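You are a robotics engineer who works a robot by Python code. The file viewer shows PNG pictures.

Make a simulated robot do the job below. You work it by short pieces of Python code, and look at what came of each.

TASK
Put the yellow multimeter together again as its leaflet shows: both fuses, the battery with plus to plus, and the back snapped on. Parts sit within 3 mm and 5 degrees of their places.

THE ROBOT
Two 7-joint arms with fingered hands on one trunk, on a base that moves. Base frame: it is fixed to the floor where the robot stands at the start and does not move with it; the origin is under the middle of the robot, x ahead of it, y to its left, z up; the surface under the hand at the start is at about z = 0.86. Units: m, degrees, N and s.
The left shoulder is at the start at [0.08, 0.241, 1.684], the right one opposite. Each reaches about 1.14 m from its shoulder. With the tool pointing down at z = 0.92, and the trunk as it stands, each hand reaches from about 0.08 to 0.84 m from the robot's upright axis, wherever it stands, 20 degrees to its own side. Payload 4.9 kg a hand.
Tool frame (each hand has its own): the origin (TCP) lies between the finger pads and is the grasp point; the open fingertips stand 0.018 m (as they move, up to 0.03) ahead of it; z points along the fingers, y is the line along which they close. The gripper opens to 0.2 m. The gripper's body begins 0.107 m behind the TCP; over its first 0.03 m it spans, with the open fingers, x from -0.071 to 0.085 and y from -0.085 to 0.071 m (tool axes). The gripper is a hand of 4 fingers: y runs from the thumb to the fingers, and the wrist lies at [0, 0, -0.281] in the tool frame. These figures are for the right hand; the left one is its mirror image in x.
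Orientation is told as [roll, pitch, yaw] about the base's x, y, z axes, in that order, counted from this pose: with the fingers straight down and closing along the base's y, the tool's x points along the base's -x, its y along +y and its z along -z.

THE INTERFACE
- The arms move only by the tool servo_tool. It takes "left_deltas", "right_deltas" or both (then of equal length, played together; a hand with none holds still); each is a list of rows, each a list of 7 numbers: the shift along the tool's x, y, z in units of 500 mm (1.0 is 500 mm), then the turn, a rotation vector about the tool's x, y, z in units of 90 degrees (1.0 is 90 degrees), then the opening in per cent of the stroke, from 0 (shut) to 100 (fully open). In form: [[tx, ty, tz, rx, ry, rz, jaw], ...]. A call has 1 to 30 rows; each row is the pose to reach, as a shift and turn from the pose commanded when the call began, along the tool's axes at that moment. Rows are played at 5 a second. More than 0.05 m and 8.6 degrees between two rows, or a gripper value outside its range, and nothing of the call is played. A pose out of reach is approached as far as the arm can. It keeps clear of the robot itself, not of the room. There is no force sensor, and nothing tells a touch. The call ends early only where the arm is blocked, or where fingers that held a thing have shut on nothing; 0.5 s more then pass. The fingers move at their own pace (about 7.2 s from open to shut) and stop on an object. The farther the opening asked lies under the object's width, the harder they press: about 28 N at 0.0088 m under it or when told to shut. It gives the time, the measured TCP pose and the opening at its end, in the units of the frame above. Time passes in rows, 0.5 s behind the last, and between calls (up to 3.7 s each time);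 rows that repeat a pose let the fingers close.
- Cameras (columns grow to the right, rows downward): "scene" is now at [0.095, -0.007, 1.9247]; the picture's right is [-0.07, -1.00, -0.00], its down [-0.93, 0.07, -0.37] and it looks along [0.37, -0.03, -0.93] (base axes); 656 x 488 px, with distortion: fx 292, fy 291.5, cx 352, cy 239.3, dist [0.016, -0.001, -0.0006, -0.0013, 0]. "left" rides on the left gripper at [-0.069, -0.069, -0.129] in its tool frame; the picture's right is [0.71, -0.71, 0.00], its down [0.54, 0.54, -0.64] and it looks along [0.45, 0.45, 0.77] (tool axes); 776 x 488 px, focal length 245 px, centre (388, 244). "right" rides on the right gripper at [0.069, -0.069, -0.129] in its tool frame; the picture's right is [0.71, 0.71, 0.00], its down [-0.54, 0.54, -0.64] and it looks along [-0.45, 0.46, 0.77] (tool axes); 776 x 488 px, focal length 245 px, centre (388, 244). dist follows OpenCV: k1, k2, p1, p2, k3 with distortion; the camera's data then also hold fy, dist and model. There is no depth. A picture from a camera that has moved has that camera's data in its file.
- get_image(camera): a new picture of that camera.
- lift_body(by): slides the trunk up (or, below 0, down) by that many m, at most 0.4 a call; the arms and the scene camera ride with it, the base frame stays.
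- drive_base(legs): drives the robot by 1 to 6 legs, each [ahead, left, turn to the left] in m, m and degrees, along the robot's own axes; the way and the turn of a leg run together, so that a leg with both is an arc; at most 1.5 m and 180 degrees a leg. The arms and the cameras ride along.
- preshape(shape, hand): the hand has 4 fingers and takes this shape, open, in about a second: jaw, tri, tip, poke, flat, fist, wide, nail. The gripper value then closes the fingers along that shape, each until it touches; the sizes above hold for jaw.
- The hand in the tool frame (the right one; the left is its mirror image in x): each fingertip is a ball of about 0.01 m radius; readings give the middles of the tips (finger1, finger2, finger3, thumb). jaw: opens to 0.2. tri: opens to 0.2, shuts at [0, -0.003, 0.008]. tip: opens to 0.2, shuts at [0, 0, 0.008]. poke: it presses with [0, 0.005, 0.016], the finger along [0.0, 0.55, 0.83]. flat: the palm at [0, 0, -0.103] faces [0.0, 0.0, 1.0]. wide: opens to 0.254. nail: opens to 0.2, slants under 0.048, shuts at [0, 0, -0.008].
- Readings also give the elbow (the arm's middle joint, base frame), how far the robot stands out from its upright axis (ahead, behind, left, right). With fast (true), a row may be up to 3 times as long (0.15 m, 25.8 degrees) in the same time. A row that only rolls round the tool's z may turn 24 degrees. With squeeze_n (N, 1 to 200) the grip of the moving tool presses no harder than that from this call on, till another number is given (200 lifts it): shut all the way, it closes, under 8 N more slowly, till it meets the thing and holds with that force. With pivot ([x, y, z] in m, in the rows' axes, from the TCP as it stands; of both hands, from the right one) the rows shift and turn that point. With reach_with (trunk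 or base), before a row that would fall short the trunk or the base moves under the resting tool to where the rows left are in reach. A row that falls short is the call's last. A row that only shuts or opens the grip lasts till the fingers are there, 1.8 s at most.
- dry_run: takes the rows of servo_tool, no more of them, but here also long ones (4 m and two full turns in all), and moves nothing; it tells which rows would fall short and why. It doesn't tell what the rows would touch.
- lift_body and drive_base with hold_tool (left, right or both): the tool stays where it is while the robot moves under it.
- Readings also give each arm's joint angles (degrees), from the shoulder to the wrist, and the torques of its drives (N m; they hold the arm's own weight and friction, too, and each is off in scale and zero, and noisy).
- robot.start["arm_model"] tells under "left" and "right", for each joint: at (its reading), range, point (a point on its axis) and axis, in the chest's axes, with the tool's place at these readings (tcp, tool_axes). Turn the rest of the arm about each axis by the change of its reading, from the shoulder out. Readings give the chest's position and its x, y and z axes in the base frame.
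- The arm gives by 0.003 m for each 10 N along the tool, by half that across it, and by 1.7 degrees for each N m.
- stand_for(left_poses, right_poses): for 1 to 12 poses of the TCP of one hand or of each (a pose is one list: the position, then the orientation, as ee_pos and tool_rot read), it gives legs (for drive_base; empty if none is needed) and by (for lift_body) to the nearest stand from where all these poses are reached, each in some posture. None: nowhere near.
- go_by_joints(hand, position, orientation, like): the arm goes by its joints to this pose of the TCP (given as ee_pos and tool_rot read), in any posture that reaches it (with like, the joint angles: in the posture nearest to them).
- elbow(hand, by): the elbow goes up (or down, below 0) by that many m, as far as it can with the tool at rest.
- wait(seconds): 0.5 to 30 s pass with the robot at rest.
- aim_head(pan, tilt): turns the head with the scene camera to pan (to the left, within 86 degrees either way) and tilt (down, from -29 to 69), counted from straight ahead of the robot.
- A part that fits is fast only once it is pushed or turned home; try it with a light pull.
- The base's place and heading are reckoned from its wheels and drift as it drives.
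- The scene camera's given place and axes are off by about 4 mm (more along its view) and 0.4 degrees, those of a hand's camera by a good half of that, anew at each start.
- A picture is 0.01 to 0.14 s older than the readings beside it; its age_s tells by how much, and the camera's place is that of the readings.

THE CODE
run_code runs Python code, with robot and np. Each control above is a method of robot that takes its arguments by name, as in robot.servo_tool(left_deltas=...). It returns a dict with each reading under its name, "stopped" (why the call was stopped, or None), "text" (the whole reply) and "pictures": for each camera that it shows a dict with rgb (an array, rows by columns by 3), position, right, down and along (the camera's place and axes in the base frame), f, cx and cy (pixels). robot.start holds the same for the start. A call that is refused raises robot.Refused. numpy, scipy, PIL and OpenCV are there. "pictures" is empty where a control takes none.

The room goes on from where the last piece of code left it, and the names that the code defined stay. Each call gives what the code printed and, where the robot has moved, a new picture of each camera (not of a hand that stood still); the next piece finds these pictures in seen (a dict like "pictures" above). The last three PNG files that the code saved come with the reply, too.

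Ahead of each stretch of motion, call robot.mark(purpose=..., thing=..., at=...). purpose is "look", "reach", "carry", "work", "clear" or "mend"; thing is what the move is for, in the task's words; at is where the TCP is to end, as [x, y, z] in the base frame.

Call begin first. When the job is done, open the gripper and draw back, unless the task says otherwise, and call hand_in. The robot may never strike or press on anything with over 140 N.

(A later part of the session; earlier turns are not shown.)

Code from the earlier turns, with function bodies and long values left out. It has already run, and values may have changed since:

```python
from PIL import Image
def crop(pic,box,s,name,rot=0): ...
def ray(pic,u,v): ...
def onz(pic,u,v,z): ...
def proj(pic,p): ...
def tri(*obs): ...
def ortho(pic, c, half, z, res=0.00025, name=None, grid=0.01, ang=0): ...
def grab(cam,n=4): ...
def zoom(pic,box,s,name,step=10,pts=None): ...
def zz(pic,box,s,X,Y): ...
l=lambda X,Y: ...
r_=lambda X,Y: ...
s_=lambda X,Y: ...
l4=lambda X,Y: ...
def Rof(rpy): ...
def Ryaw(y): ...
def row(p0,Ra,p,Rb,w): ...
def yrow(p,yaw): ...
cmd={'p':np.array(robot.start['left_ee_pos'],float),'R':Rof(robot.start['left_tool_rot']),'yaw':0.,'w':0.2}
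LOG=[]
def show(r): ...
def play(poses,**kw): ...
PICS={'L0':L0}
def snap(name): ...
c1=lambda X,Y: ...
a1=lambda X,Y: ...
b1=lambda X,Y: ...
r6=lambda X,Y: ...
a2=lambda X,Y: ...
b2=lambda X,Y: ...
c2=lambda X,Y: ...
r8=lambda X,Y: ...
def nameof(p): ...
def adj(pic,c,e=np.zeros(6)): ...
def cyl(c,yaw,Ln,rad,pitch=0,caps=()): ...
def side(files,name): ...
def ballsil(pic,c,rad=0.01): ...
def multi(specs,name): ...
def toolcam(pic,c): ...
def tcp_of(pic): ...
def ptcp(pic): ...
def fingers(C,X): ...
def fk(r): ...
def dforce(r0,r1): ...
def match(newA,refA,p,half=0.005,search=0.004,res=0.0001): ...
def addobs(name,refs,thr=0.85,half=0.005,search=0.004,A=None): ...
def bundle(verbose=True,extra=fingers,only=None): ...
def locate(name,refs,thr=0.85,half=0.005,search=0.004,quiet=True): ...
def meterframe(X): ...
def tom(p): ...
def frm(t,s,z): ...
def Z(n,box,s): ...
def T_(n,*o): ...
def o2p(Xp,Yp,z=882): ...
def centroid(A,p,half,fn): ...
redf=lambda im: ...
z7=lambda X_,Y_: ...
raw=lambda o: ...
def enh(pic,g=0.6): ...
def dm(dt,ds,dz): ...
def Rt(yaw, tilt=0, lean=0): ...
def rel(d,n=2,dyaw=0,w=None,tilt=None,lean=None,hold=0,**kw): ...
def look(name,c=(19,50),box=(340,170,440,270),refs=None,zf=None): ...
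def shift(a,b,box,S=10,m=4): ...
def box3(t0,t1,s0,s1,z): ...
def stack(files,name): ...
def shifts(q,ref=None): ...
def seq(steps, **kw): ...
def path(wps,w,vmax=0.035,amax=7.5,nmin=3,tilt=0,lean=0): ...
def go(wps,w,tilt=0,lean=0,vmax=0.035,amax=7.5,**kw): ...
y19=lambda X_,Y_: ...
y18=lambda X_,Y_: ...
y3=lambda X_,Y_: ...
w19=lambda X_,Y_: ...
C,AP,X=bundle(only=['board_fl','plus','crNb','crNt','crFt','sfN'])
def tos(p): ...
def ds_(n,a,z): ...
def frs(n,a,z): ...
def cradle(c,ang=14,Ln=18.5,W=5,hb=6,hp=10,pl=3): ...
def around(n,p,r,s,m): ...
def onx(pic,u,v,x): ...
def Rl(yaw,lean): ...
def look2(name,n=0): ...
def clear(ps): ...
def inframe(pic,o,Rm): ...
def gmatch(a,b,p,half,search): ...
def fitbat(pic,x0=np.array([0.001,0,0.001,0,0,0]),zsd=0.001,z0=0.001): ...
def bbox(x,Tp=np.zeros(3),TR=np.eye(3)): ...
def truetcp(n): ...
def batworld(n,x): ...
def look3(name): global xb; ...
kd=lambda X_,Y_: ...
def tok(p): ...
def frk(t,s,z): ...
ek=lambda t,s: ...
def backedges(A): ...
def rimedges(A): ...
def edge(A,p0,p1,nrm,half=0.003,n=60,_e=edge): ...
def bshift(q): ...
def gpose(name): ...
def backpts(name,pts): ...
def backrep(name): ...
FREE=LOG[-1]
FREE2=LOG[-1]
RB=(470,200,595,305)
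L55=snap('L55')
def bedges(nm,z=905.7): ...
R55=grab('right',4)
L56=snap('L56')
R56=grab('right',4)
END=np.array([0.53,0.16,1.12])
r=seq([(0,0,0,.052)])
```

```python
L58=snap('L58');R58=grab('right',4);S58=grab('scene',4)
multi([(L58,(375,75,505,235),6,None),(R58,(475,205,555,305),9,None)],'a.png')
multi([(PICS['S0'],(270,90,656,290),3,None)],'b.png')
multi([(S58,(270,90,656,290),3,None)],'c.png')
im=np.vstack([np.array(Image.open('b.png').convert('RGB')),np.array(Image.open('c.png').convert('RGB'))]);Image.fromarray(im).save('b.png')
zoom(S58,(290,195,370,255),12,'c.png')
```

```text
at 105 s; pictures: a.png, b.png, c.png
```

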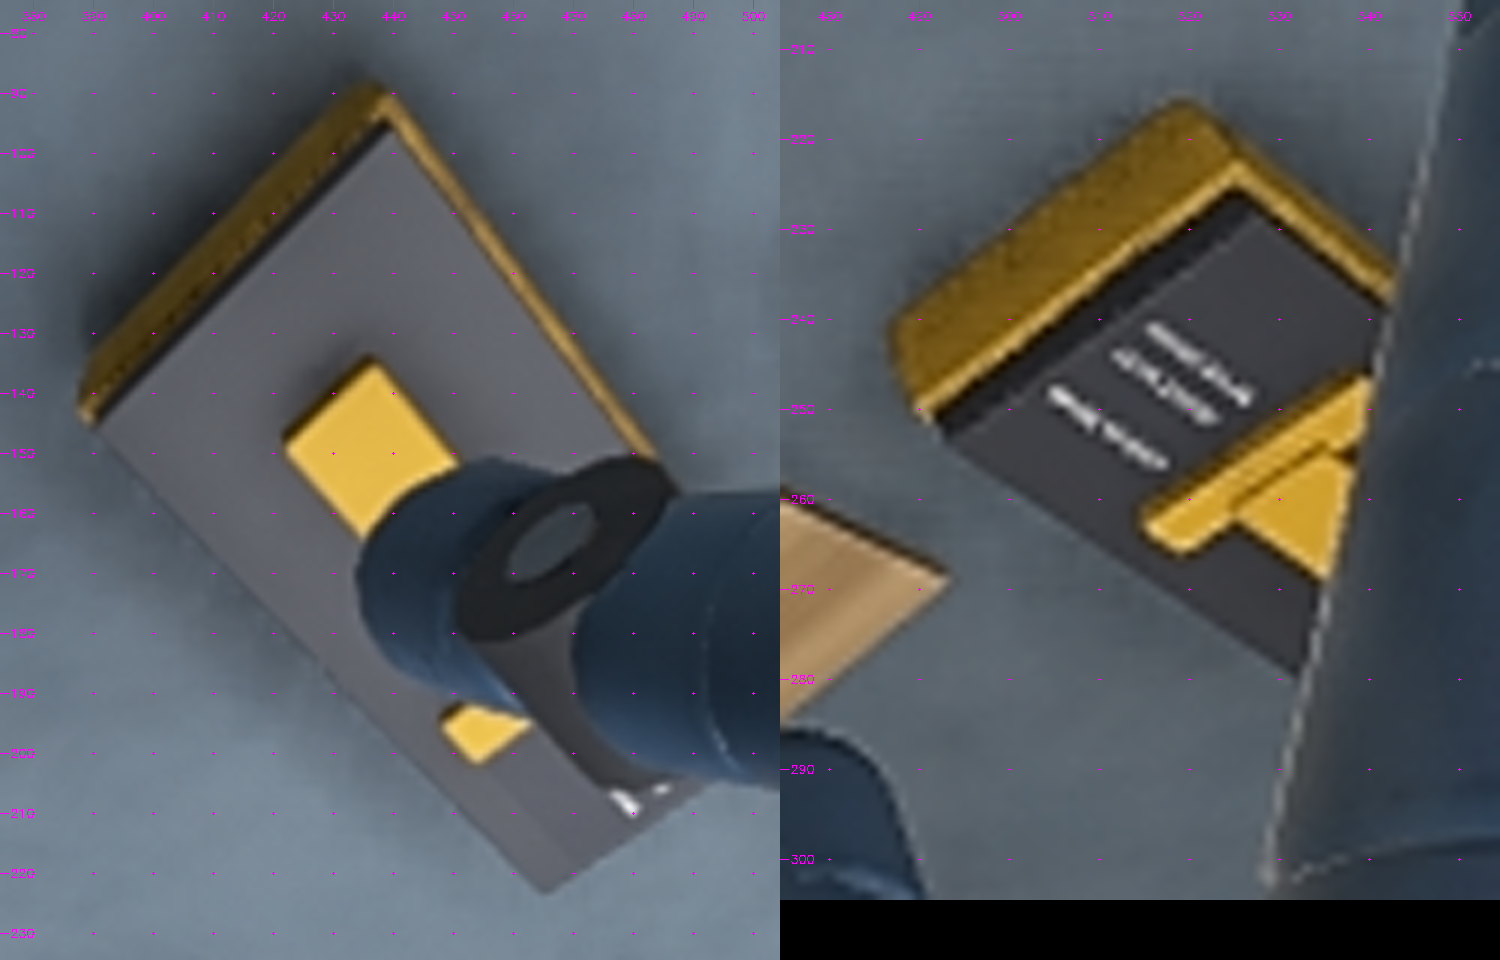

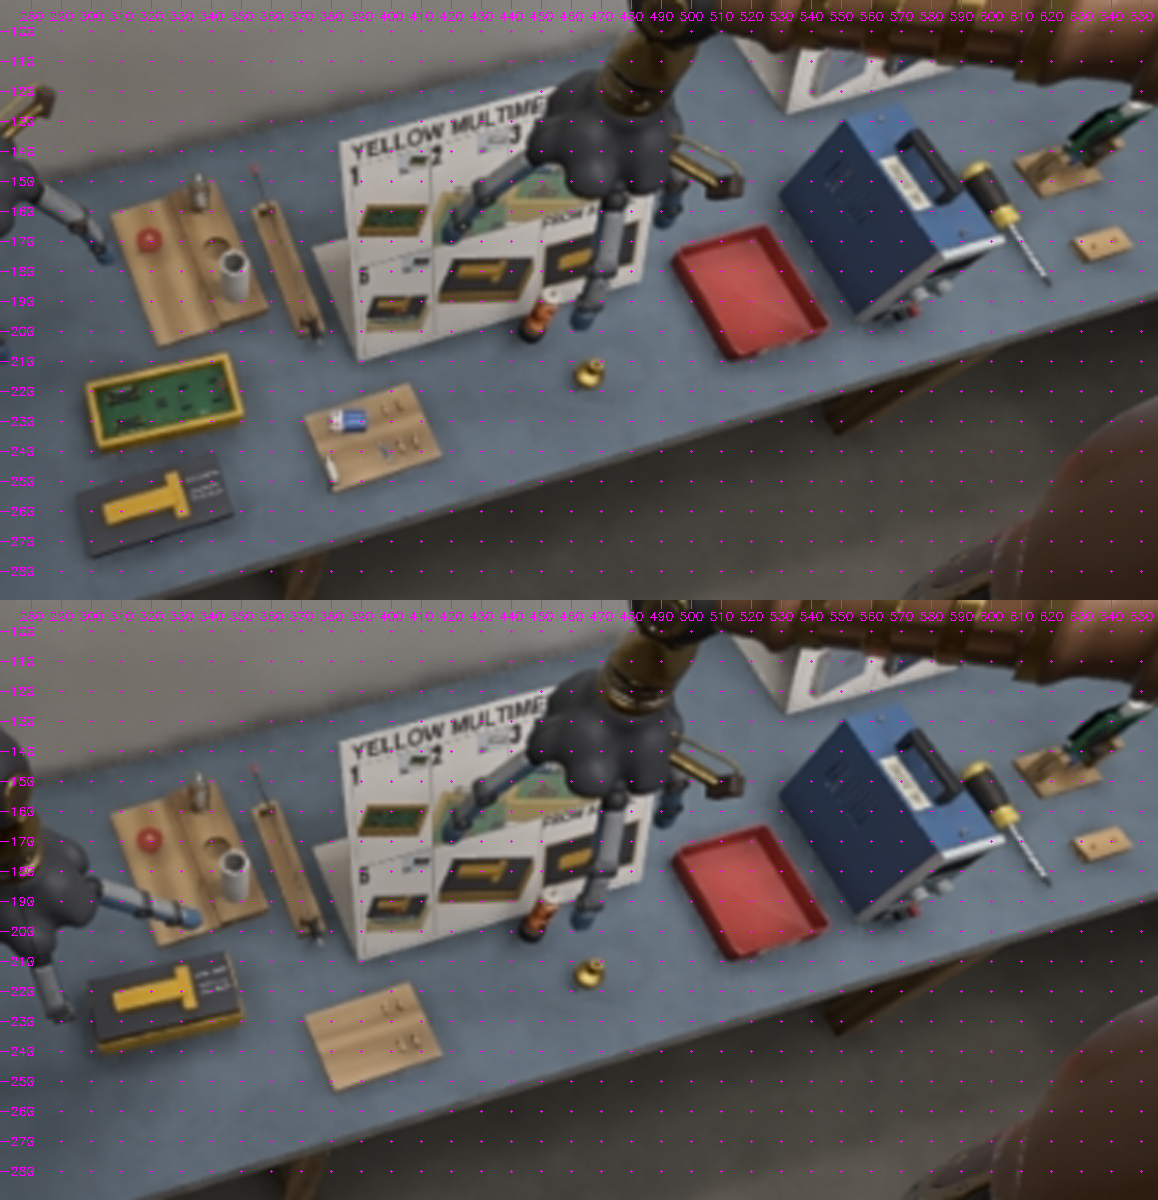

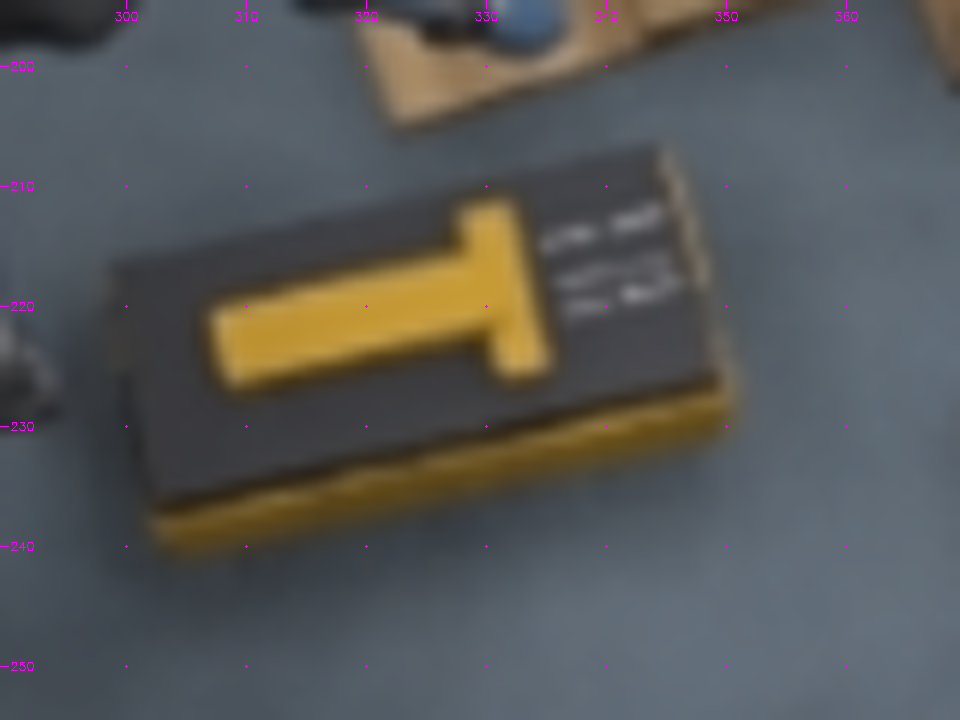

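Request:
hand_in()

```text
Handed in.
```

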